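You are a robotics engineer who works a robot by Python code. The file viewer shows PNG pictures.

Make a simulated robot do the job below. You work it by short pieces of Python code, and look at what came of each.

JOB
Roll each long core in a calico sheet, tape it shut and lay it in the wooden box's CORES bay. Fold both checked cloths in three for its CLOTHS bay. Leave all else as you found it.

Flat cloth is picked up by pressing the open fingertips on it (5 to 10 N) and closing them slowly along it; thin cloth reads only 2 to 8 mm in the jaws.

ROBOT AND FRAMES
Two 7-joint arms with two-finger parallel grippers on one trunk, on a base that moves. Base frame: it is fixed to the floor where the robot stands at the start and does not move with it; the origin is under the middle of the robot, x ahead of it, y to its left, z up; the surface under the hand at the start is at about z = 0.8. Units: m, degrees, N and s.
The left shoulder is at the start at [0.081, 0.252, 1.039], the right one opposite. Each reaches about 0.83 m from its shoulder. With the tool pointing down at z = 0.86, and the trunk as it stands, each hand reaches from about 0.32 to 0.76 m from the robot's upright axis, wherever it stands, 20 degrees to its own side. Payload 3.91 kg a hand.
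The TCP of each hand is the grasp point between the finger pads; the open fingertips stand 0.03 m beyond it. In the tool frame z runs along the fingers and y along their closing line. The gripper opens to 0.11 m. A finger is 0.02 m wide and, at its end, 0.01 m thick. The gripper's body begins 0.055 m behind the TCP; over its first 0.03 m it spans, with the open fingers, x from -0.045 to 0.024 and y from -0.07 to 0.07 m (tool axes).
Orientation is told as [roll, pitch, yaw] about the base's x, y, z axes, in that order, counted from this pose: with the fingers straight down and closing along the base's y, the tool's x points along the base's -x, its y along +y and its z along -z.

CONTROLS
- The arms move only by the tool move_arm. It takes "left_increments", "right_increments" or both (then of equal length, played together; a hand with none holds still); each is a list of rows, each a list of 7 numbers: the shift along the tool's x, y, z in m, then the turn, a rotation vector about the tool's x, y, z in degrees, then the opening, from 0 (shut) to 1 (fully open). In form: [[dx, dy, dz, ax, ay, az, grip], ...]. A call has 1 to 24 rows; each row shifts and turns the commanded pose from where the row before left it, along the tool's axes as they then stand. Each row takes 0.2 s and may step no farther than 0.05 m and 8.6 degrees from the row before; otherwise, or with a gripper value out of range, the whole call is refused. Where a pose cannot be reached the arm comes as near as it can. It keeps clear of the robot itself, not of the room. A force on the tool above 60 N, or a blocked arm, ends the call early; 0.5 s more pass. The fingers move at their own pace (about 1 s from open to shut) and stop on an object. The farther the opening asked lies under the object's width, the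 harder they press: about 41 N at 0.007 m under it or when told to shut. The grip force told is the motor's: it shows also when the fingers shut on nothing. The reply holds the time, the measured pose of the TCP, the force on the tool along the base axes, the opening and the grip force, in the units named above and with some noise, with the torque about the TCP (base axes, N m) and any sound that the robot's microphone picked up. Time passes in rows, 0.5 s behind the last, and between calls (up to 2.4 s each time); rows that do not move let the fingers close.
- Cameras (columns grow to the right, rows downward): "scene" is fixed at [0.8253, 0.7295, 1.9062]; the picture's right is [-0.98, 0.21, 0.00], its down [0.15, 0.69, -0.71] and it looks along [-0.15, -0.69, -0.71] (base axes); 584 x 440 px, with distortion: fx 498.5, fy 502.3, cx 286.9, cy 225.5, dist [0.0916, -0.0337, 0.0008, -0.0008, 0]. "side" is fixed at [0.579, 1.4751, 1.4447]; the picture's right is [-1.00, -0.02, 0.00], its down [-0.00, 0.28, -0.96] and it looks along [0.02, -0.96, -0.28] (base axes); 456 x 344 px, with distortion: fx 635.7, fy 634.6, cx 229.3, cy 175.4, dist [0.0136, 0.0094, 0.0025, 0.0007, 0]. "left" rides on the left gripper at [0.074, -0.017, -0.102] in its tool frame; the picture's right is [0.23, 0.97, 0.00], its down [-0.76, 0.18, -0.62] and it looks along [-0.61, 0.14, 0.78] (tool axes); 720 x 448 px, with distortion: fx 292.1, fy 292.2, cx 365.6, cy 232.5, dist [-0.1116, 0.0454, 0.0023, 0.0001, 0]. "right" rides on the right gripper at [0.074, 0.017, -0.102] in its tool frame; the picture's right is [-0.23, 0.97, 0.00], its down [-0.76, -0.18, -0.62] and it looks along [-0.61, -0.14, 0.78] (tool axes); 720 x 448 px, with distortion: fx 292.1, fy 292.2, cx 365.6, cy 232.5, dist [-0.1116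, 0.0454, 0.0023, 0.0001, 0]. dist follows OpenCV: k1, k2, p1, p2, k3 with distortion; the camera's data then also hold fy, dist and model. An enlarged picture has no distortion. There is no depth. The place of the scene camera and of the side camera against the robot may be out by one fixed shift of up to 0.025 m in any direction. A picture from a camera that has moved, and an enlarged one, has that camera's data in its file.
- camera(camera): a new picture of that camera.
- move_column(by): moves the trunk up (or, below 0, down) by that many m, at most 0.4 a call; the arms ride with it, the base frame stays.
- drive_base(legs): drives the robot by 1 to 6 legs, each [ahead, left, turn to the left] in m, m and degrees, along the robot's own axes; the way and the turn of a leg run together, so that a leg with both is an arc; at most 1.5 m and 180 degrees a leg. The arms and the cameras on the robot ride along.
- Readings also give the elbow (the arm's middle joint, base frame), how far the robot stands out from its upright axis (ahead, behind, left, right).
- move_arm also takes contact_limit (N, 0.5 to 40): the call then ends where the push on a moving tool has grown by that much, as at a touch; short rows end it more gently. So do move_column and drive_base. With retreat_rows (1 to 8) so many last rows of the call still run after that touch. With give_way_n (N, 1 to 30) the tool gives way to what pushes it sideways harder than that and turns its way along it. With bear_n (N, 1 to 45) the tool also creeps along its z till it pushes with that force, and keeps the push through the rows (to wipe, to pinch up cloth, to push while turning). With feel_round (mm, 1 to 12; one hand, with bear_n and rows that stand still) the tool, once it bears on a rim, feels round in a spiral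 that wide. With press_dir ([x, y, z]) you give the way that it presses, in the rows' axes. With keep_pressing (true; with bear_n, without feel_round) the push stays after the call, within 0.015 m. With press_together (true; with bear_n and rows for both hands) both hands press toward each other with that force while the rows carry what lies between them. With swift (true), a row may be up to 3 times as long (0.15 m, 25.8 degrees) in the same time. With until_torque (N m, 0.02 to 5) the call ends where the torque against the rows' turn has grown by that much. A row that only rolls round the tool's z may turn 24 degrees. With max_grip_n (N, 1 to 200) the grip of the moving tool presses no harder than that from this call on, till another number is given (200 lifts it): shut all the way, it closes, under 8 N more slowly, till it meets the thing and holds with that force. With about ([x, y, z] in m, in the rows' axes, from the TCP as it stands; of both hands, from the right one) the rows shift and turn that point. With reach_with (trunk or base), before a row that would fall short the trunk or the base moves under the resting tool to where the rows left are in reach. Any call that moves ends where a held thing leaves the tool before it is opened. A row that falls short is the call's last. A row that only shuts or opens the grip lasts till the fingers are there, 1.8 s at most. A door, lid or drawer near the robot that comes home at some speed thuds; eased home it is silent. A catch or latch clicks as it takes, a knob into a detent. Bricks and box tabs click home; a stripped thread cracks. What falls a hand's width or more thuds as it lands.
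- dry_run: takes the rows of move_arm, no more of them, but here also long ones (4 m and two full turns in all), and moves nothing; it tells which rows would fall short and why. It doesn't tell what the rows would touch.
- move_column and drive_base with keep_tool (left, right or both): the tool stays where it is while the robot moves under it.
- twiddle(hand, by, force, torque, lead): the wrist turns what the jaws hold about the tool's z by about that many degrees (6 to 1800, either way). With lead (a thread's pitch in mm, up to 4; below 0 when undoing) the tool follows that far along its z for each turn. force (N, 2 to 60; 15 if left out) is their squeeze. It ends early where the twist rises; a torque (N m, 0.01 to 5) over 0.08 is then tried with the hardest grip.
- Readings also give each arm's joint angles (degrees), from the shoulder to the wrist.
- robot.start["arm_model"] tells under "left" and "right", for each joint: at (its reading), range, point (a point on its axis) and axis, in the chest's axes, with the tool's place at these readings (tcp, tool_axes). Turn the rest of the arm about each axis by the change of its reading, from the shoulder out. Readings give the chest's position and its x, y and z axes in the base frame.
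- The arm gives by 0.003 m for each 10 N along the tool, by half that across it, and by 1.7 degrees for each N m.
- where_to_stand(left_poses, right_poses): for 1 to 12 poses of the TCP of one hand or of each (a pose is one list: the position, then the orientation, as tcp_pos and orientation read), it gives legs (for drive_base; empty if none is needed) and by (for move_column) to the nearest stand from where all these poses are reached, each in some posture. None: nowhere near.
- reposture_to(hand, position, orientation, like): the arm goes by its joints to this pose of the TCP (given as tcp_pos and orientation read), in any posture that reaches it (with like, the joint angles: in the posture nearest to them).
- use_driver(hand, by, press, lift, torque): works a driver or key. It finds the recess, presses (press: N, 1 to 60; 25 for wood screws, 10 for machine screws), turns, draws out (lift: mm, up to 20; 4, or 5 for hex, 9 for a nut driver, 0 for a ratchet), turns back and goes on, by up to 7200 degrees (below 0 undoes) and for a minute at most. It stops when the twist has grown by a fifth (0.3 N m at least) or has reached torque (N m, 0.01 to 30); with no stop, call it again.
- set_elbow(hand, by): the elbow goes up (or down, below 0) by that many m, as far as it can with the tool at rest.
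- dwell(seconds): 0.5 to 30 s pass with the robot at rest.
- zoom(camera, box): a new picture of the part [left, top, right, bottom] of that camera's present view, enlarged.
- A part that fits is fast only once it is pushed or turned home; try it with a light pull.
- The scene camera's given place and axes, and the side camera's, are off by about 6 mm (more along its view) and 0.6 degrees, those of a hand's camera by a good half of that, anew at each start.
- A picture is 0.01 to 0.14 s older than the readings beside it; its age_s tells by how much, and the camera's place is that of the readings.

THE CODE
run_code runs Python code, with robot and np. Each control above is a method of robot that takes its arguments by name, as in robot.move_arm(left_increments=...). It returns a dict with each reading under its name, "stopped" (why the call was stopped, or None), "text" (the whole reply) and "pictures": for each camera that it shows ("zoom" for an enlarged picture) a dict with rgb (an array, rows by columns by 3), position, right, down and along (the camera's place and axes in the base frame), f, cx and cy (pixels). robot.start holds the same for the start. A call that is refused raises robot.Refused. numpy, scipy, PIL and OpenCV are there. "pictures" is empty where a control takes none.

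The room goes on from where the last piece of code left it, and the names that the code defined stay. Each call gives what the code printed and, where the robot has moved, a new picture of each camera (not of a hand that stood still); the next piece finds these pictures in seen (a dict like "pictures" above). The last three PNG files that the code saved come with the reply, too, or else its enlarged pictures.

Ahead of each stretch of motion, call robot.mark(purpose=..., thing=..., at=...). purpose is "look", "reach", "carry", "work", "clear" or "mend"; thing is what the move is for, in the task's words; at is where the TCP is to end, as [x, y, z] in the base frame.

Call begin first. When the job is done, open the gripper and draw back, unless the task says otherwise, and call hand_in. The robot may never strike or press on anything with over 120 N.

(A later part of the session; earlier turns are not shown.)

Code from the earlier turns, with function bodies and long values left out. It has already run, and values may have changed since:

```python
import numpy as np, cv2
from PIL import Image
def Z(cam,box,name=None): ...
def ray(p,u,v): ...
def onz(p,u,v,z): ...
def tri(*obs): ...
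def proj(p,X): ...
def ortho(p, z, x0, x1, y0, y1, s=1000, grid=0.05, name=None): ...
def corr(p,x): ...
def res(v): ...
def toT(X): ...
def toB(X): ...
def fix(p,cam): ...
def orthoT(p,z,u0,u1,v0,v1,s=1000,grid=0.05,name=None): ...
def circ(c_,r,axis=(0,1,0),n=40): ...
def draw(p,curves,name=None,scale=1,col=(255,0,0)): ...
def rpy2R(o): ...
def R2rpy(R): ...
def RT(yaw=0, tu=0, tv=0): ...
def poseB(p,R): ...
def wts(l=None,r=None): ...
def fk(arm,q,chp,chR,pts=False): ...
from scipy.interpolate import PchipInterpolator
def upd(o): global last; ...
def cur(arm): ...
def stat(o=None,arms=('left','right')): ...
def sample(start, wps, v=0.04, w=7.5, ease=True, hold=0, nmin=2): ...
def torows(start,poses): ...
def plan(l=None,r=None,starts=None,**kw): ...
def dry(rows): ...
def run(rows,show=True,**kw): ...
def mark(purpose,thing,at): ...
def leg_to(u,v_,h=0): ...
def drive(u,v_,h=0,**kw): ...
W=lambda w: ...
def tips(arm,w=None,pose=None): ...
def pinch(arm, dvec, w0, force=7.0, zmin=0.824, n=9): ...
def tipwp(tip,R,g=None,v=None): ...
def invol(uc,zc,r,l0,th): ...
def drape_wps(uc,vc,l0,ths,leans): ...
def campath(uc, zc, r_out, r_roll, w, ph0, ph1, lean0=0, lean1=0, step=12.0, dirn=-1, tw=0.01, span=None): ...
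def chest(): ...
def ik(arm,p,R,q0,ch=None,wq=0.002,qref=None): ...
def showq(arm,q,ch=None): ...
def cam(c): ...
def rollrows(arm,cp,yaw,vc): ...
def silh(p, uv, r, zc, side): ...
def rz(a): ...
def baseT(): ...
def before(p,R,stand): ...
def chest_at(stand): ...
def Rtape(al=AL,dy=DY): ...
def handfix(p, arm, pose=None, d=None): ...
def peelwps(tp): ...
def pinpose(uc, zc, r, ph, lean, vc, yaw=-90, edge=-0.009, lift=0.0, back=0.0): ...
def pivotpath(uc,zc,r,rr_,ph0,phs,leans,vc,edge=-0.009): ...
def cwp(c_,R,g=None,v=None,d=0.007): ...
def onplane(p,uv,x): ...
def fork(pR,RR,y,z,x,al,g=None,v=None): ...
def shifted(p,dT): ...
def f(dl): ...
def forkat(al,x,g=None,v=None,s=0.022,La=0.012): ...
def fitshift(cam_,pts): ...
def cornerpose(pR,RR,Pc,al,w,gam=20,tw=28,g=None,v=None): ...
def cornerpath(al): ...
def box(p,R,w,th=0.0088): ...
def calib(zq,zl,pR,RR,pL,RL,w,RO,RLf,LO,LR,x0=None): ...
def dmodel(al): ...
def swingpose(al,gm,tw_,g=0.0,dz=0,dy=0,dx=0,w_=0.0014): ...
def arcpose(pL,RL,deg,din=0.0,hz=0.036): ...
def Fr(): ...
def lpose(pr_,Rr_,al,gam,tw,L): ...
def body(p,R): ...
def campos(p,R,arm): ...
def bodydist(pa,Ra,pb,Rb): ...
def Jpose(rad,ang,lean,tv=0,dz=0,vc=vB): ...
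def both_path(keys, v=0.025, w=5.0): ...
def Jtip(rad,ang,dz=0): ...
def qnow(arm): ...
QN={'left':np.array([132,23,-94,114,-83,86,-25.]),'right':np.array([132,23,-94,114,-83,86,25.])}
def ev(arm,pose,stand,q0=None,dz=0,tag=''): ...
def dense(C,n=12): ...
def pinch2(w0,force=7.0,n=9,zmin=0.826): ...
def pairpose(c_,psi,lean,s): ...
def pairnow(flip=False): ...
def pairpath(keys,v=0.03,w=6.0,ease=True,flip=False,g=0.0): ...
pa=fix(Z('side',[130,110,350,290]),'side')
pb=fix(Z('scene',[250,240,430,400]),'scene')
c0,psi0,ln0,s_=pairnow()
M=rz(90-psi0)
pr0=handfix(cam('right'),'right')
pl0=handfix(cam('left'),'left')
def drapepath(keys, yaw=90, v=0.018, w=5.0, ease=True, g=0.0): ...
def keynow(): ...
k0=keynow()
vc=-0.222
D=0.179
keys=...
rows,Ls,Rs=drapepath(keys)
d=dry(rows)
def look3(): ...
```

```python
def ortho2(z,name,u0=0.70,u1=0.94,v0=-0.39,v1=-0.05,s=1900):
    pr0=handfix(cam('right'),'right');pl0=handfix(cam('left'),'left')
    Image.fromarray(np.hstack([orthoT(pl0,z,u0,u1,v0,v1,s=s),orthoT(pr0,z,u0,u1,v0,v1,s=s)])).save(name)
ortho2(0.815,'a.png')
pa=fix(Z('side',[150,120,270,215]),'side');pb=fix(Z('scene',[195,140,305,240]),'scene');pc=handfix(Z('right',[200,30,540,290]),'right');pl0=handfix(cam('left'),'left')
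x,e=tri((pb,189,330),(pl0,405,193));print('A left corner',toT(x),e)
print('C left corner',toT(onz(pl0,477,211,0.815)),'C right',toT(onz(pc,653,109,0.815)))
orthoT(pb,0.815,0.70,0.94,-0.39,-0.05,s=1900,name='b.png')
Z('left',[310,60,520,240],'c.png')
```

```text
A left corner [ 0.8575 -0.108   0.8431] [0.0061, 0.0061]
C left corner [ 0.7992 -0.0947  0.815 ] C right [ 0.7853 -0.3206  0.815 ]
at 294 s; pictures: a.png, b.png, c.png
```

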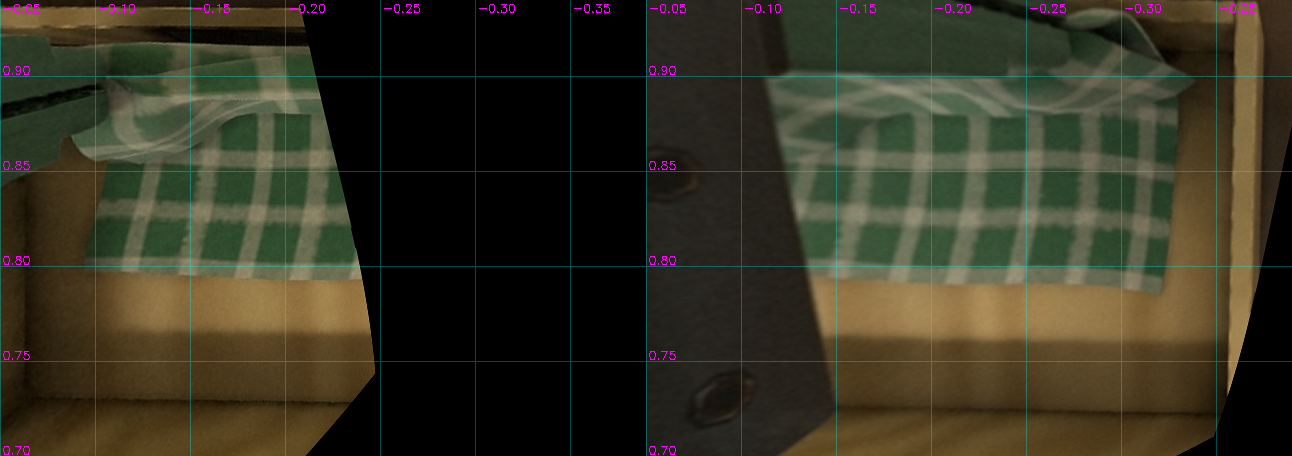

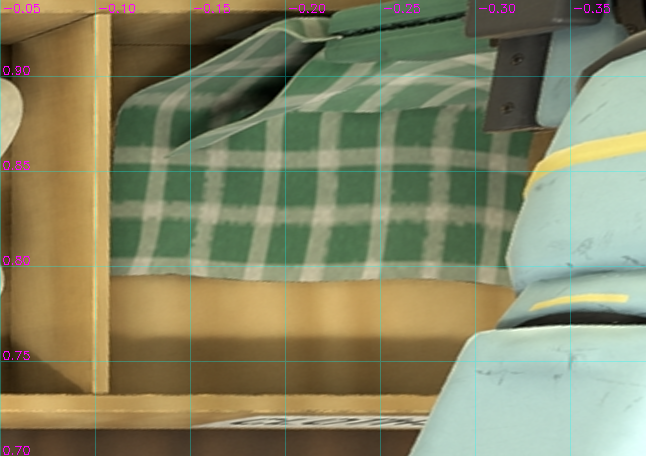

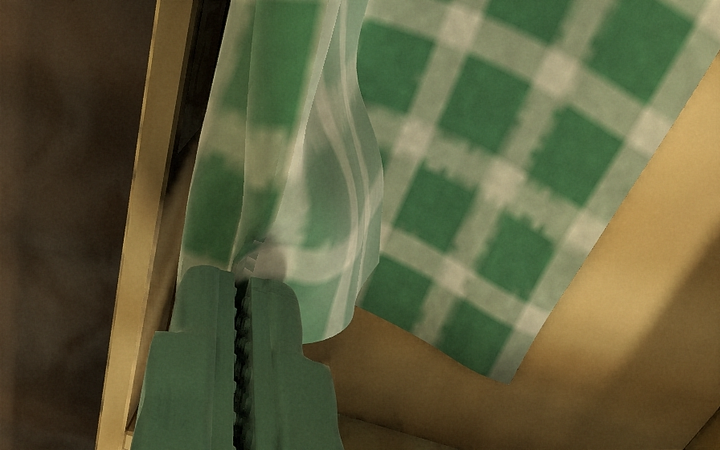

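```python
k0=keynow()
keysA=[k0,(0.880,0.904,-0.221,-0.003,-0.013,27,D,0.008),(0.846,0.893,-0.217,0.001,-0.012,35,D,0.012),(0.818,0.871,-0.214,0.007,-0.008,35,D,0.012)]
keysB=[keysA[-1],(0.799,0.846,-0.211,0.011,-0.003,35,D,0.01),(0.791,0.829,-0.210,0.013,0.0,35,D,0.008)]
rowsAll,_,_=drapepath(keysA+keysB[1:]);d=dry(rowsAll)
rows,Ls,Rs=drapepath(keysA)
if 'every row' in d['text']:
    mark('work','green checked cloth',Rs[-1][0])
    o=run(rows);print(np.round(keynow(),4));look3()
```

```text
dry 16 rows: every row is in reach
left pT [ 0.8076 -0.124   0.8884] rpyT [-34.6  -0.2  89.7] F [ 0.4 -0.1  0.6] Tq [-0.03  0.14 -0.03] w 0.0018 gf 41.2 q [139.2, 23.9, -110.1, 97.6, -112.6, 66.0, -8.8]
right pT [ 0.8004 -0.3042  0.8951] rpyT [-34.9   0.   90.1] F [ 0.4 -0.4 -0.1] Tq [0.05 0.05 0.04] w 0.0018 gf 40.8 q [136.3, 25.1, -104.9, 99.4, -115.1, 70.7, 171.5]
t 296.7 base T [ 0.1796 -0.2135] 0.1 trunk [-0.303, 0.211]
TEXT: ["left joints allow a turn about the tool's z of: [170.0, -220.0]", "right joints allow a turn about the tool's z of: [0.0, -350.0]"]
[ 0.8176  0.8705 -0.2141  0.0071 -0.0068 34.7502  0.1805]
at 297 s; pictures: scene, right, left, side, a.png, b.png, c.png
```

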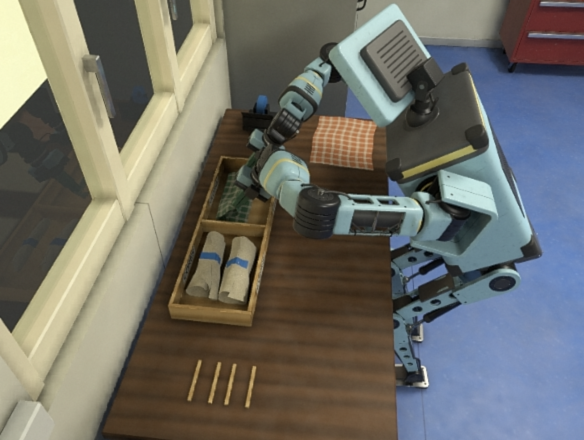

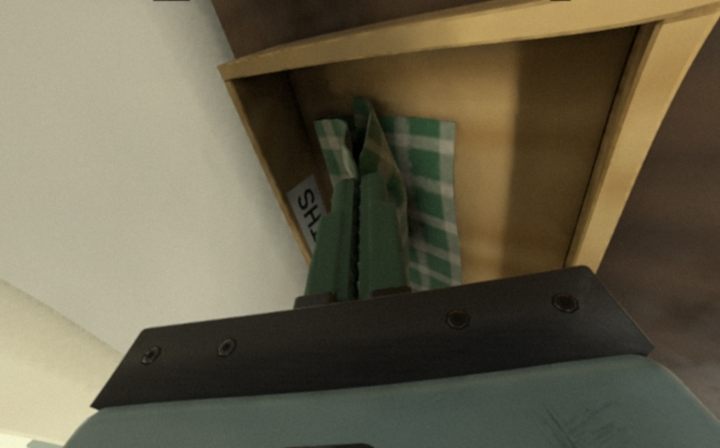

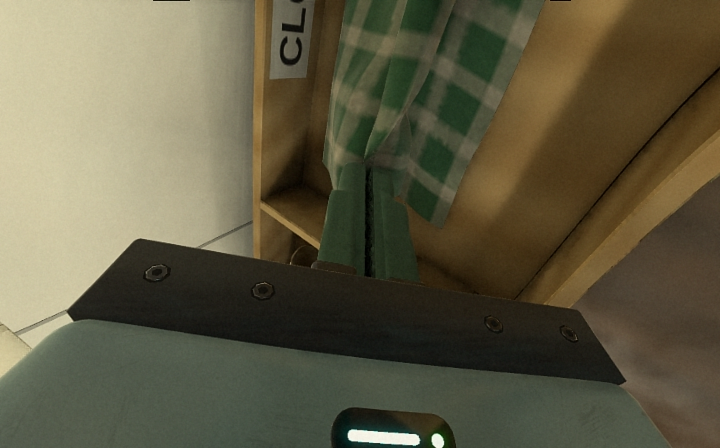

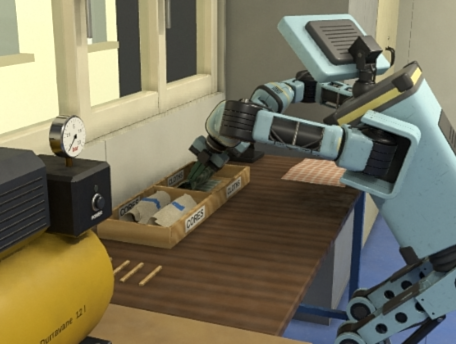

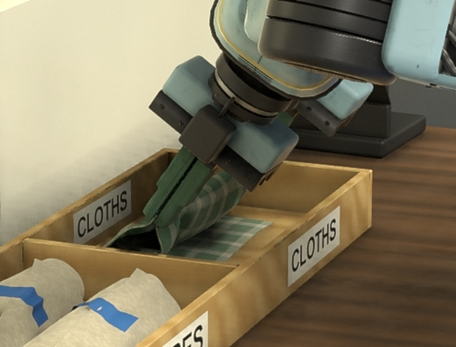

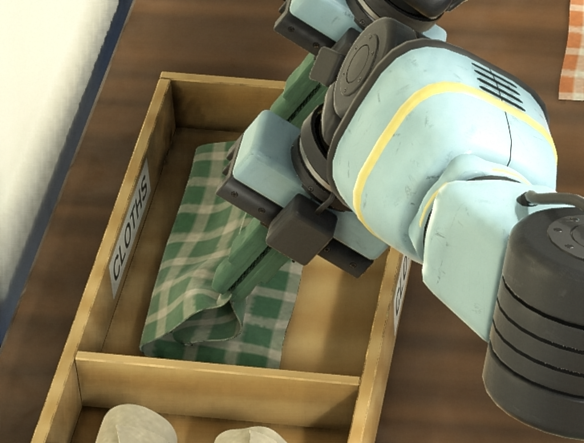

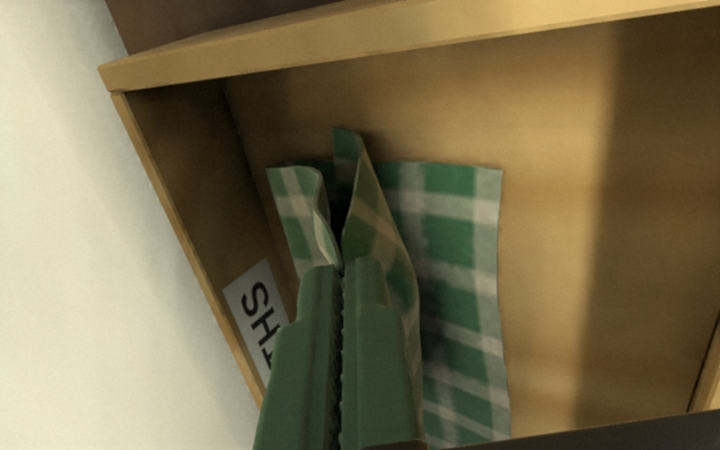

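```python
pb=fix(Z('scene',[215,195,258,227],'a.png'),'scene');Z('side',[172,168,215,200],'b.png');pc=handfix(Z('right',[295,80,425,190],'c.png'),'right')
for nm,p_,uv,z in(('A right corner',pc,(0,0),0),):
    pass
print(pb['rgb'].shape,pc['rgb'].shape)
```

```text
(443, 584, 3) (450, 720, 3)
at 297 s; pictures: a.png, b.png, c.png
```

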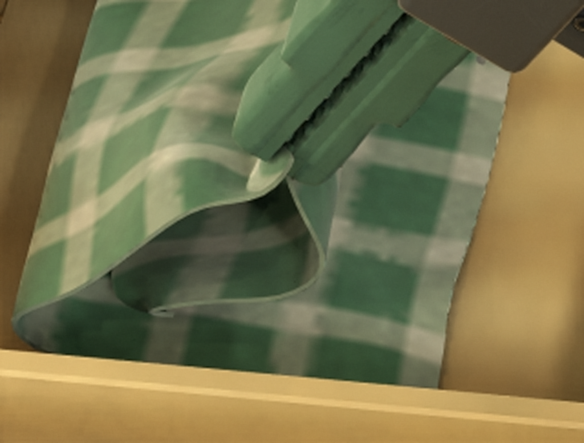

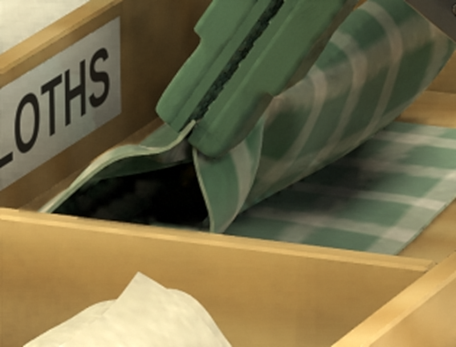

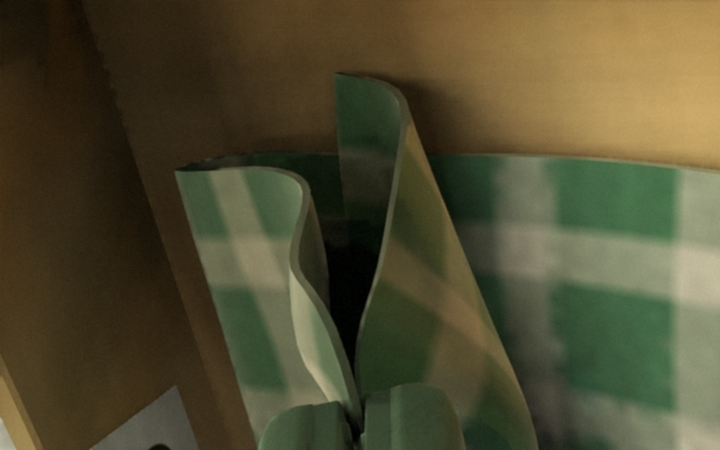

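```python
print('valley right',toT(onz(pc,177,171,0.820)),'A right',toT(onz(pc,337,73,0.815)))
print('valley left',toT(onz(pb,14,325,0.820)),'A left',toT(onz(pb,160,313,0.819)),'A edge mid',toT(onz(pb,112,272,0.817)), 'C edge',toT(onz(pb,440,385,0.815)),toT(onz(pb,507,80,0.815)))
ortho2(0.816,'a.png')
pb2=fix(Z('scene',[200,160,275,230]),'scene');orthoT(pb2,0.818,0.70,0.94,-0.39,-0.05,s=2400,name='b.png')
```

```text
valley right [ 0.894  -0.3225  0.82  ] A right [ 0.855  -0.3361  0.815 ]
valley left [ 0.8882 -0.1106  0.82  ] A left [ 0.8563 -0.1196  0.819 ] A edge mid [ 0.8706 -0.1336  0.817 ] C edge [ 0.7896 -0.1084  0.815 ] [ 0.7918 -0.2122  0.815 ]
at 297 s; pictures: a.png, b.png
```

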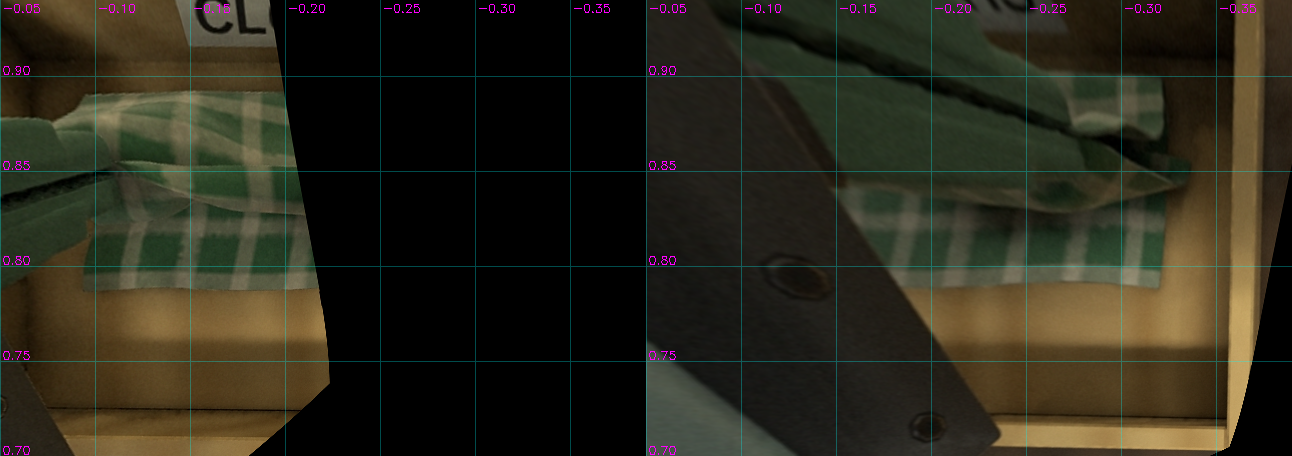

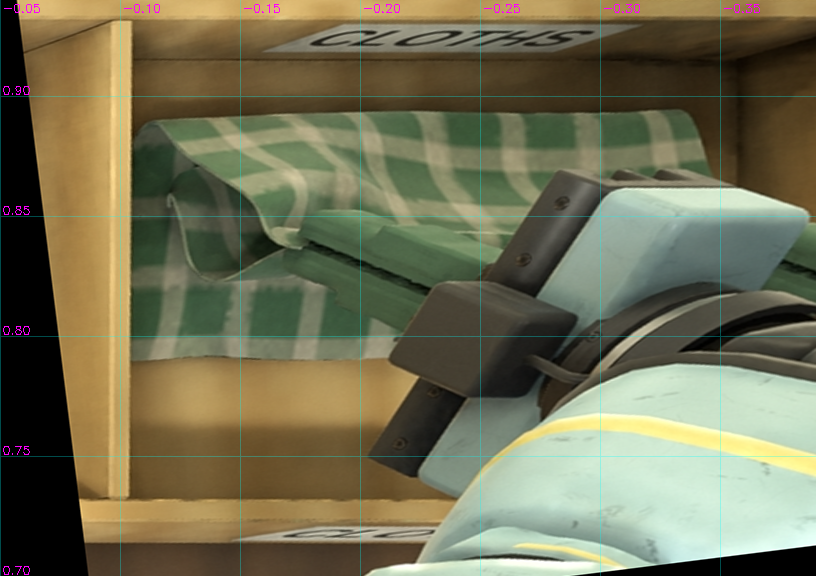

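```python
k0=keynow()
keys1=[k0,(0.848,0.893,-0.212,0.003,-0.004,34,D,0.014),(0.889,0.899,-0.210,0.002,-0.004,33,D,0.012)]
keys2=[keys1[-1],(0.878,0.889,-0.210,0.003,-0.006,33,D,0.006),(0.858,0.876,-0.210,0.003,-0.005,33,D,0.009),(0.836,0.857,-0.210,0.004,-0.003,32,D,0.01)]
r1,Ls,Rs=drapepath(keys1);r2,Ls2,Rs2=drapepath(keys2)
rows={a_:r1[a_]+[[0,0,0,0,0,0,0.0]]+r2[a_] for a_ in r1}
d=dry(rows)
if 'every row' in d['text']:
    mark('mend','green checked cloth',Rs2[-1][0])
    o=run(rows);print(np.round(keynow(),4))
    pb=fix(Z('scene',[210,190,262,229],'a.png'),'scene');Z('side',[168,165,218,202],'b.png');pc=handfix(Z('right',[285,70,455,200],'c.png'),'right')
```

```text
dry 19 rows: every row is in reach
left pT [ 0.824  -0.1205  0.8789] rpyT [-32.1   0.   89.7] F [ 0.1 -0.1  0.6] Tq [-0.01  0.11 -0.02] w 0.0018 gf 40.8 q [137.5, 22.9, -109.8, 92.1, -109.3, 64.6, -13.9]
right pT [ 0.8202 -0.2983  0.8824] rpyT [-32.5   0.3  90.2] F [ 0.3 -0.6  0. ] Tq [0.07 0.05 0.03] w 0.0018 gf 41.1 q [134.8, 22.3, -105.4, 92.4, -112.1, 68.8, 167.0]
t 300.8 base T [ 0.1796 -0.2135] 0.1 trunk [-0.303, 0.211]
TEXT: ["left joints allow a turn about the tool's z of: [160.0, -220.0]", "right joints allow a turn about the tool's z of: [10.0, -340.0]"]
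[ 0.8363  0.8571 -0.2095  0.0036 -0.0036 32.3003  0.1779]
at 301 s; pictures: scene, right, left, side, a.png, b.png, c.png
```

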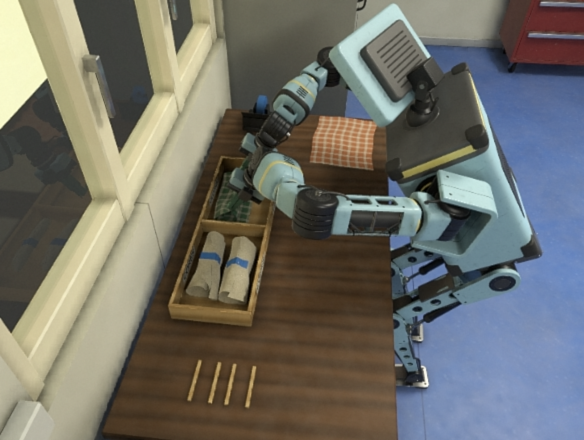

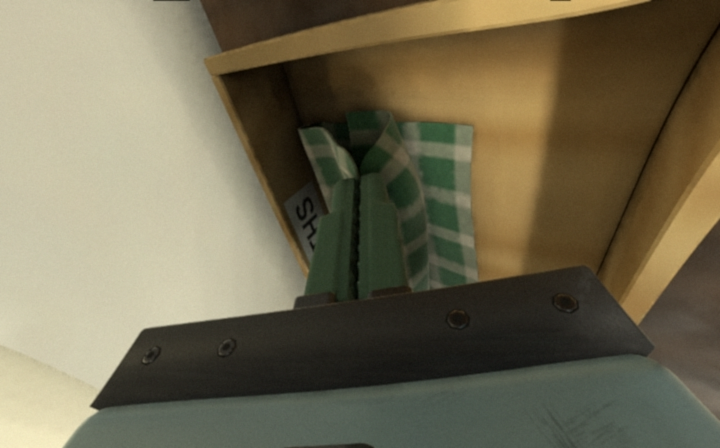

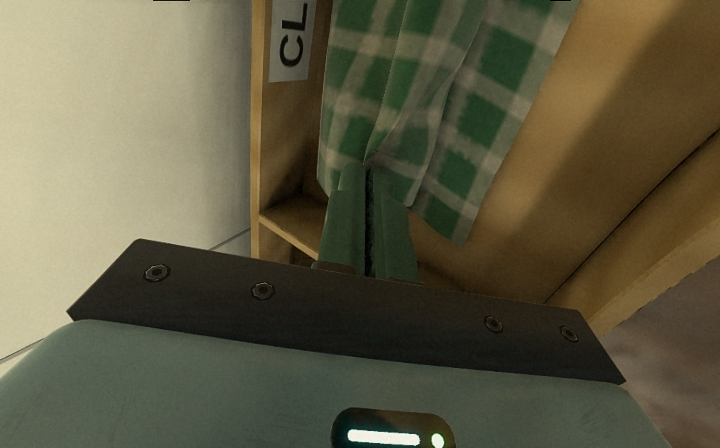

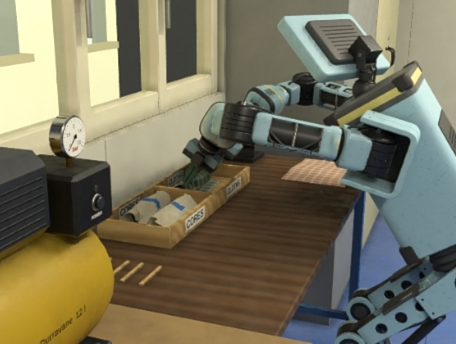

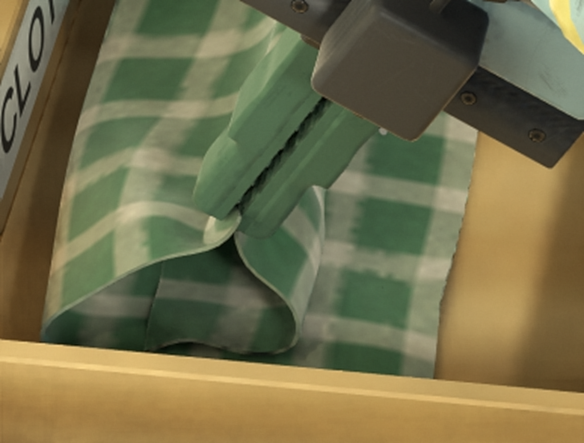

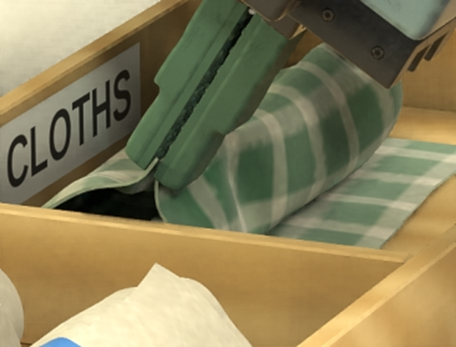

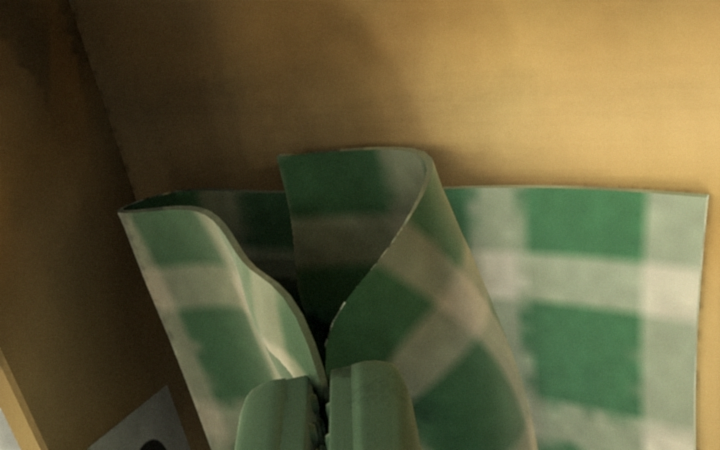

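```python
print('valley right',toT(onz(pc,119,210,0.820)),'A right',toT(onz(pc,279,157,0.815)),'A belly',toT(onz(pc,430,160,0.822)),'C',toT(onz(pc,708,194,0.815)))
print('valley left',toT(onz(pb,42,335,0.820)),'A left',toT(onz(pb,146,350,0.817)),'A edge mid',toT(onz(pb,160,265,0.817)), 'C edge',toT(onz(pb,435,375,0.815)))
stat()
```

```text
valley right [ 0.9115 -0.3177  0.82  ] A right [ 0.8695 -0.3254  0.815 ] A belly [ 0.8333 -0.3262  0.822 ] C [ 0.7919 -0.3173  0.815 ]
valley left [ 0.8943 -0.1054  0.82  ] A left [ 0.8656 -0.1062  0.817 ] A edge mid [ 0.8688 -0.14    0.817 ] C edge [ 0.7855 -0.1083  0.815 ]
left pT [ 0.824  -0.1205  0.8789] rpyT [-32.1   0.   89.7] F [ 0.1 -0.1  0.6] Tq [-0.01  0.11 -0.02] w 0.0018 gf 40.8 q [137.5, 22.9, -109.8, 92.1, -109.3, 64.6, -13.9]
right pT [ 0.8202 -0.2983  0.8824] rpyT [-32.5   0.3  90.2] F [ 0.3 -0.6  0. ] Tq [0.07 0.05 0.03] w 0.0018 gf 41.1 q [134.8, 22.3, -105.4, 92.4, -112.1, 68.8, 167.0]
t 300.8 base T [ 0.1796 -0.2135] 0.1 trunk [-0.303, 0.211]
at 301 s; pictures: none, as the robot has not moved
```

```python
k0=keynow()
keys3=[k0,(0.812,0.846,-0.209,0.006,-0.002,31,D,0.01),(0.793,0.835,-0.208,0.009,0.0,30,D,0.008),(0.785,0.829,-0.208,0.010,0.0,29,D,0.005)]
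rows,Ls,Rs=drapepath(keys3);d=dry(rows)
if 'every row' in d['text']:
    mark('work','green checked cloth',Rs[-1][0])
    o=run(rows);print(np.round(keynow(),4))
    pb=fix(Z('scene',[205,165,275,229],'a.png'),'scene');ortho2(0.818,'b.png');pc=handfix(Z('right',[270,70,470,230],'c.png'),'right')
```

```text
dry 9 rows: every row is in reach
left pT [ 0.7806 -0.1187  0.8556] rpyT [-28.6  -0.1  89.8] F [ 0.8 -0.5  0.7] Tq [-0.    0.16 -0.02] w 0.0018 gf 41.0 q [137.9, 25.0, -111.5, 100.5, -109.2, 66.0, -8.4]
right pT [ 0.7705 -0.2983  0.8556] rpyT [-28.9   0.2  90.1] F [ 0.4 -0.4 -0.2] Tq [0.07 0.02 0.04] w 0.0018 gf 40.9 q [131.0, 25.3, -102.5, 101.9, -114.3, 74.2, 172.3]
t 303.3 base T [ 0.1796 -0.2134] 0.1 trunk [-0.303, 0.211]
TEXT: ["left joints allow a turn about the tool's z of: [170.0, -220.0]", "right joints allow a turn about the tool's z of: [0.0, -350.0]"]
[ 0.785   0.8293 -0.2086  0.01   -0.0001 28.7503  0.1799]
at 303 s; pictures: scene, right, left, side, a.png, b.png, c.png
```

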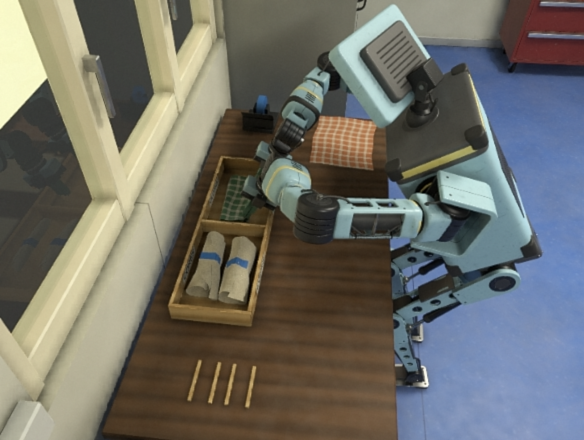

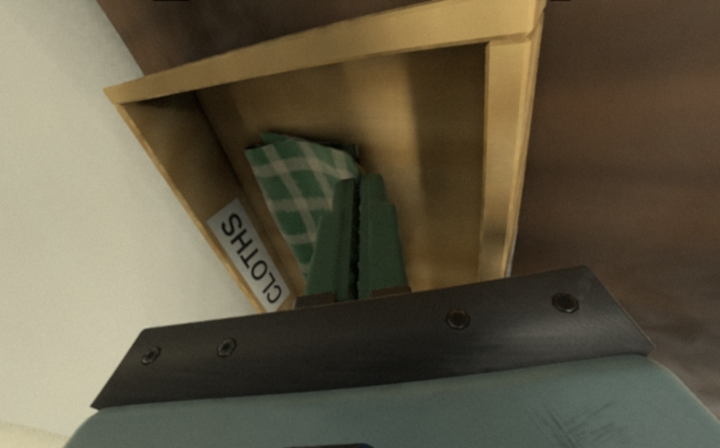

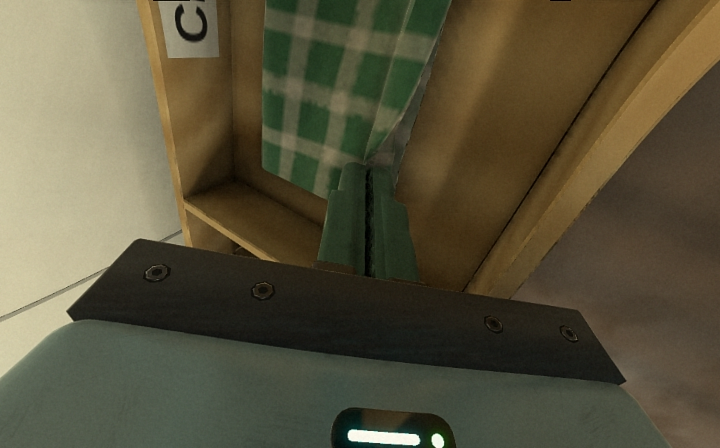

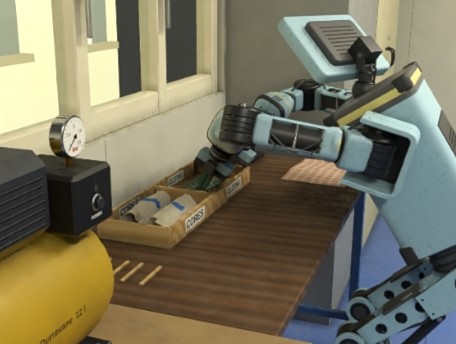

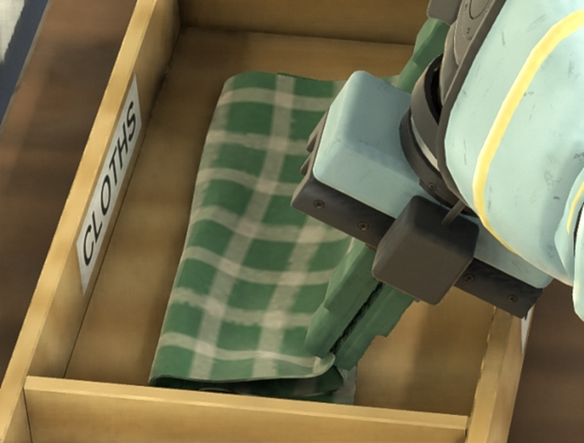

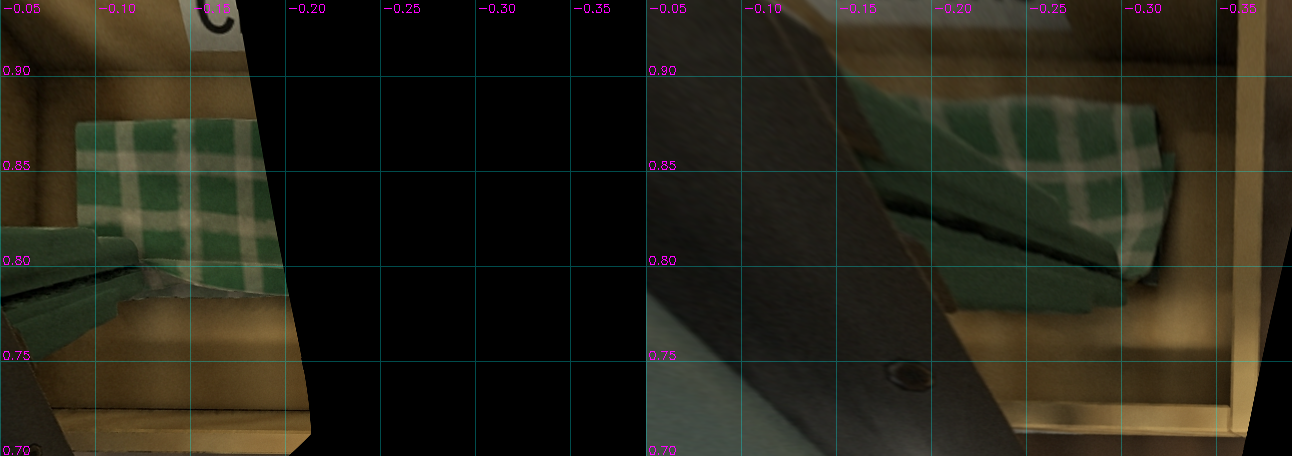

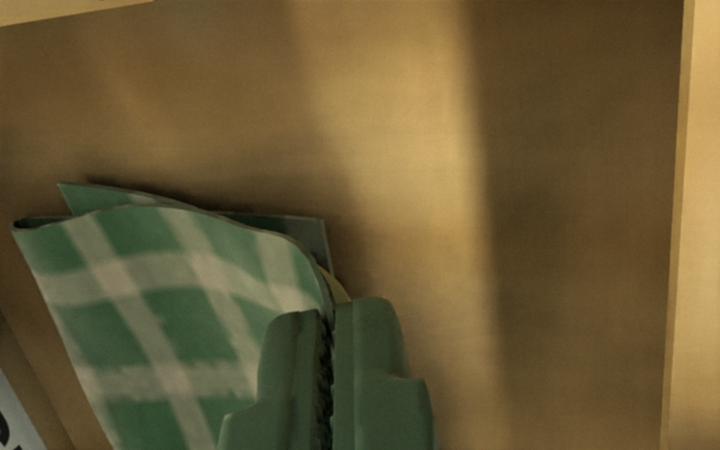

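```python
(pL,RL),(pR_,RR_)=cur('left'),cur('right')
def relw(p,R): 
    return [(p+[0,0,0.003],R,W(0.02),0.0015),(p+[0,0,0.006]-0.012*R[:,2],R,W(0.022),0.006),(p+[0.004,0,0.012]-0.05*R[:,2],RT(92,22),None,0.018)]
mark('clear','green checked cloth',pL-0.05*RL[:,2])
rows=plan(l=relw(pL,RL),r=relw(pR_,RR_),ease=False);d=dry(rows)
o=run(rows)
pb=fix(Z('scene',[205,165,275,229],'a.png'),'scene');ortho2(0.818,'b.png');pc=handfix(Z('right',[220,40,460,230],'c.png'),'right')
```

```text
dry 7 rows: every row is in reach
left pT [ 0.7603 -0.119   0.912 ] rpyT [-21.9   0.9  91.6] F [0.3 0.1 0.7] Tq [-0.02  0.08 -0.05] w 0.0212 gf 0.1 q [142.4, 26.2, -106.1, 100.0, -95.8, 73.1, -13.4]
right pT [ 0.7496 -0.2981  0.9114] rpyT [-22.2   0.8  91.9] F [ 0.1 -0.3 -0.3] Tq [ 0.04 -0.02  0.  ] w 0.0218 gf 0.1 q [135.6, 25.9, -97.0, 101.7, -101.5, 80.9, 165.4]
t 305.7 base T [ 0.1796 -0.2135] 0.1 trunk [-0.303, 0.211]
TEXT: ["left joints allow a turn about the tool's z of: [160.0, -190.0]", "right joints allow a turn about the tool's z of: [10.0, -330.0]"]
at 306 s; pictures: scene, right, left, side, a.png, b.png, c.png
```

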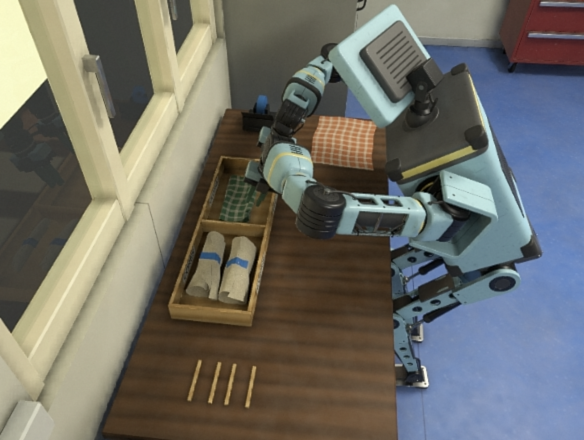

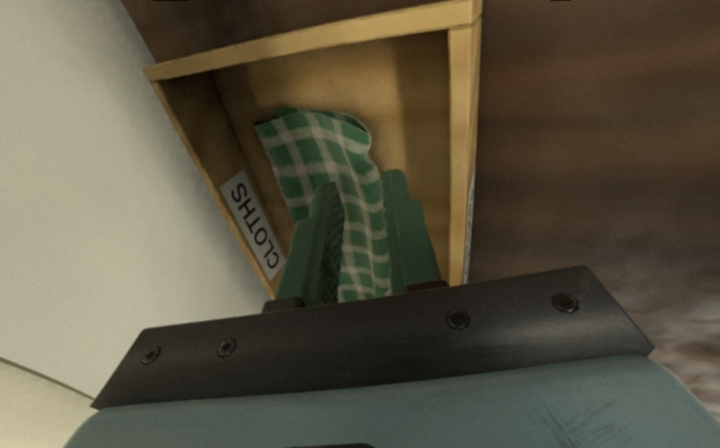

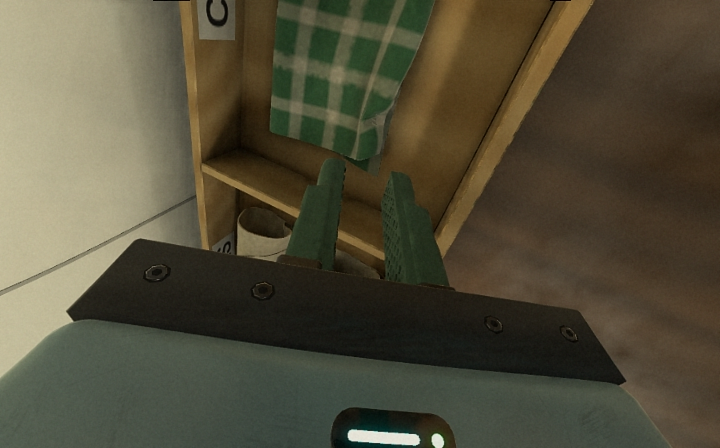

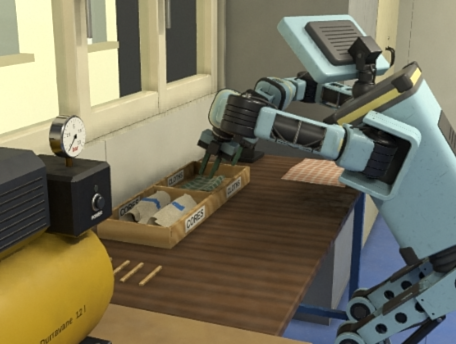

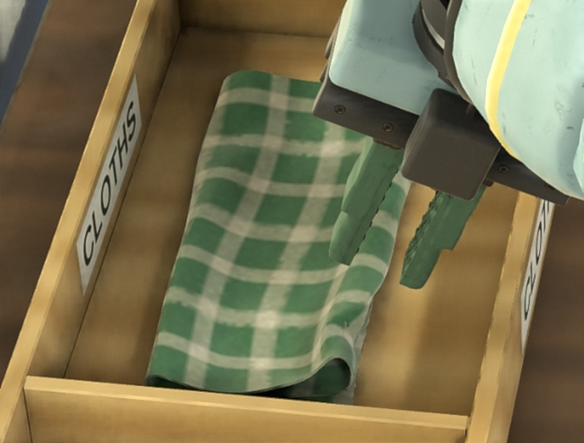

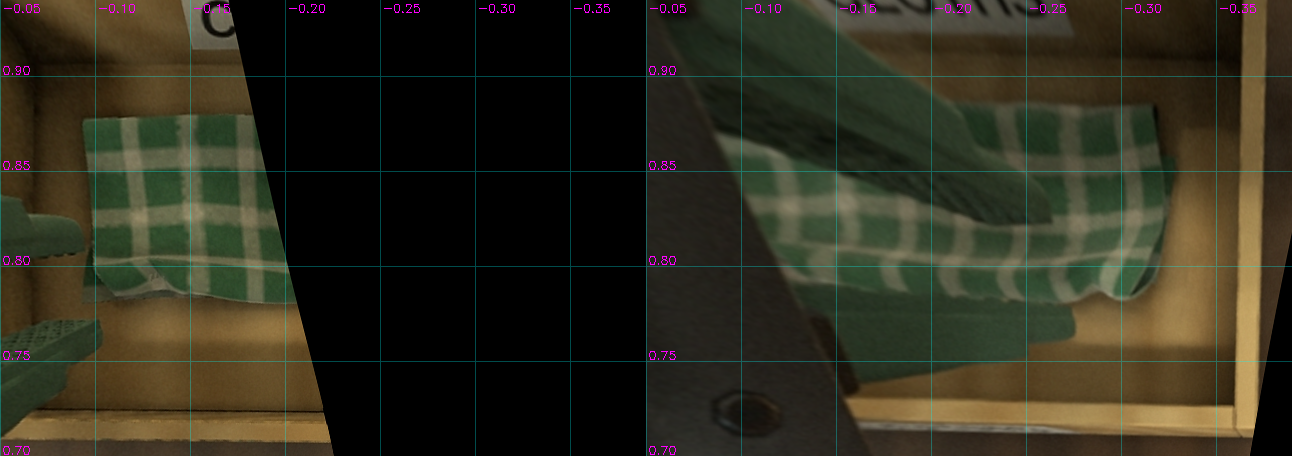

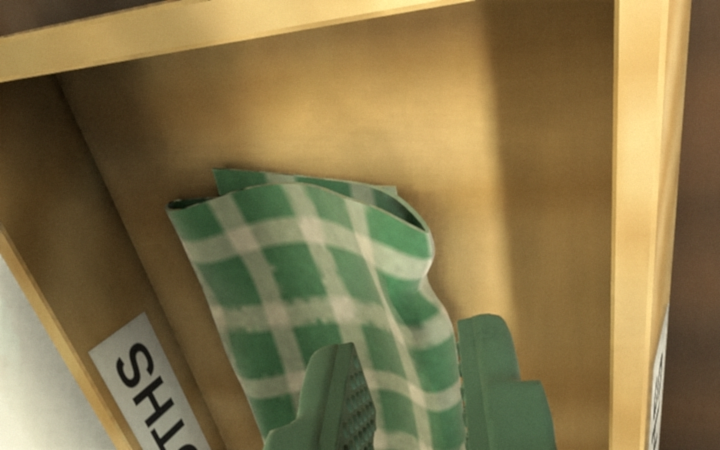

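```python
pb=fix(Z('scene',[295,100,395,180]),'scene');orthoT(pb,0.802,0.34,0.68,-0.80,-0.39,s=2000,name='a.png')
SO=(0.108,-0.208,-40)
q=QN['left'].copy();q[6]=110;ql=ev('left',([0.602,-0.537,0.833],RT(180)),SO,q);ev('left',([0.602,-0.537,0.93],RT(180)),SO,q)
q=QN['right'].copy();q[6]=50;ev('right',([0.415,-0.537,0.833],RT(180)),SO,q);ev('right',([0.415,-0.537,1.0],RT(180)),SO,q)
bl=before([0.602,-0.537,0.925],RT(180),SO);br=before([0.415,-0.537,0.925],RT(180),SO);print(bl[0],br[0],R2rpy(bl[1]))
```

```text
left err 0.00 q [126.  16. -98.  76. -86.  84.  99.] elbow [ 0.623 -0.231  1.052] wrist [ 0.602 -0.537  1.023] tcp [ 0.602 -0.537  0.833] lean 1
    left err 0.00 q [134.  16. -93.  75. -80.  93.  98.] elbow [ 0.618 -0.229  1.1  ] wrist [ 0.602 -0.537  1.12 ] tcp [ 0.602 -0.537  0.93 ] lean 1
    right err 0.00 q [128.  23. -98. 110. -88.  83.  47.] elbow [ 0.185 -0.739  1.06 ] wrist [ 0.415 -0.537  1.023] tcp [ 0.415 -0.537  0.833] lean nan
    right err 0.00 q [142.  22. -85. 104. -71.  97.  44.] elbow [ 0.176 -0.727  1.144] wrist [ 0.415 -0.537  1.19 ] tcp [ 0.415 -0.537  1.   ] lean nan
[ 0.7694 -0.147   0.925 ] [ 0.6264 -0.2674  0.925 ] [   0.     0.  -139.9]
at 306 s; pictures: a.png
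```

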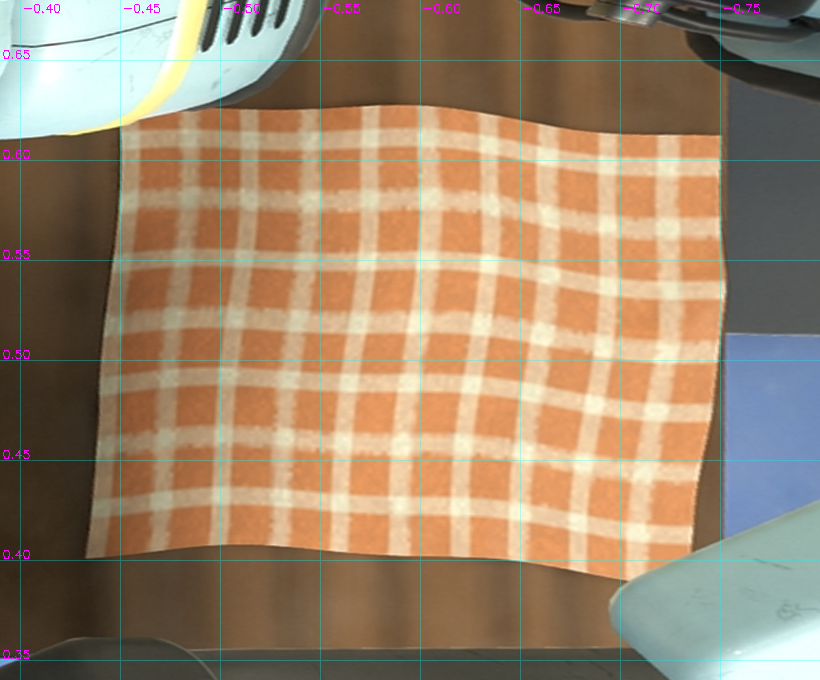

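```python
SO=(0.108,-0.212,-40);YO=175.6
hl=([0.605,-0.551,0.915],RT(YO));hr=([0.424,-0.537,0.915],RT(YO))
bl=before(*hl,SO);br=before(*hr,SO)
lw=[([0.775,-0.115,0.935],RT(150,8),W(0.03)),(bl[0],bl[1],W(0.034))]
rw=[([0.675,-0.31,0.94],RT(150,8),W(0.03)),(br[0],br[1],W(0.034))]
rows=plan(l=lw,r=rw,w=8);d=dry(rows)
if 'every row' in d['text']:
    mark('reach','orange checked cloth',[0.605,-0.551,0.833])
    o=run(rows)
    o=drive(*SO)
    pr0=handfix(cam('right'),'right');pl0=handfix(cam('left'),'left')
    Image.fromarray(np.hstack([orthoT(pl0,0.802,0.34,0.68,-0.80,-0.39,s=1600),orthoT(pr0,0.802,0.34,0.68,-0.80,-0.39,s=1600)])).save('b.png')
    Z('scene',[200,160,280,232],'a.png')
```

```text
dry 17 rows: every row is in reach
left pT [ 0.7784 -0.1525  0.9139] rpyT [  -0.1    0.1 -144.2] F [ 0.4 -0.4  0.3] Tq [ 0.06  0.05 -0.02] w 0.0331 gf 0.0 q [140.4, 12.8, -106.9, 71.7, -70.3, 83.5, 90.8]
right pT [ 0.6308 -0.2586  0.9155] rpyT [  -0.3   -0.2 -144.3] F [-0.3  0.1 -0.2] Tq [-0.02 -0.03  0.  ] w 0.0338 gf 0.0 q [133.5, 21.6, -90.2, 106.9, -79.7, 90.6, 49.8]
t 309.6 base T [ 0.1796 -0.2135] 0.1 trunk [-0.303, 0.211]
TEXT: ["left joints allow a turn about the tool's z of: [260.0, -100.0]", "right joints allow a turn about the tool's z of: [140.0, -220.0]"]
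left pT [ 0.6063 -0.555   0.9148] rpyT [  0.    0.2 175.1] F [ 0.1 -0.6  0.5] Tq [ 0.07  0.01 -0.04] w 0.0331 gf 0.0 q [140.5, 13.0, -106.8, 71.9, -70.3, 83.4, 90.8]
right pT [ 0.4253 -0.5402  0.9156] rpyT [ -0.3  -0.2 175. ] F [-0.   0.1  0. ] Tq [-0.02 -0.02 -0.01] w 0.0338 gf 0.0 q [133.5, 21.6, -90.2, 106.8, -79.7, 90.5, 49.9]
t 312.1 base T [ 0.1138 -0.2182] -40.2 trunk [-0.303, 0.212]
at 312 s; pictures: scene, right, left, side, b.png, a.png
```

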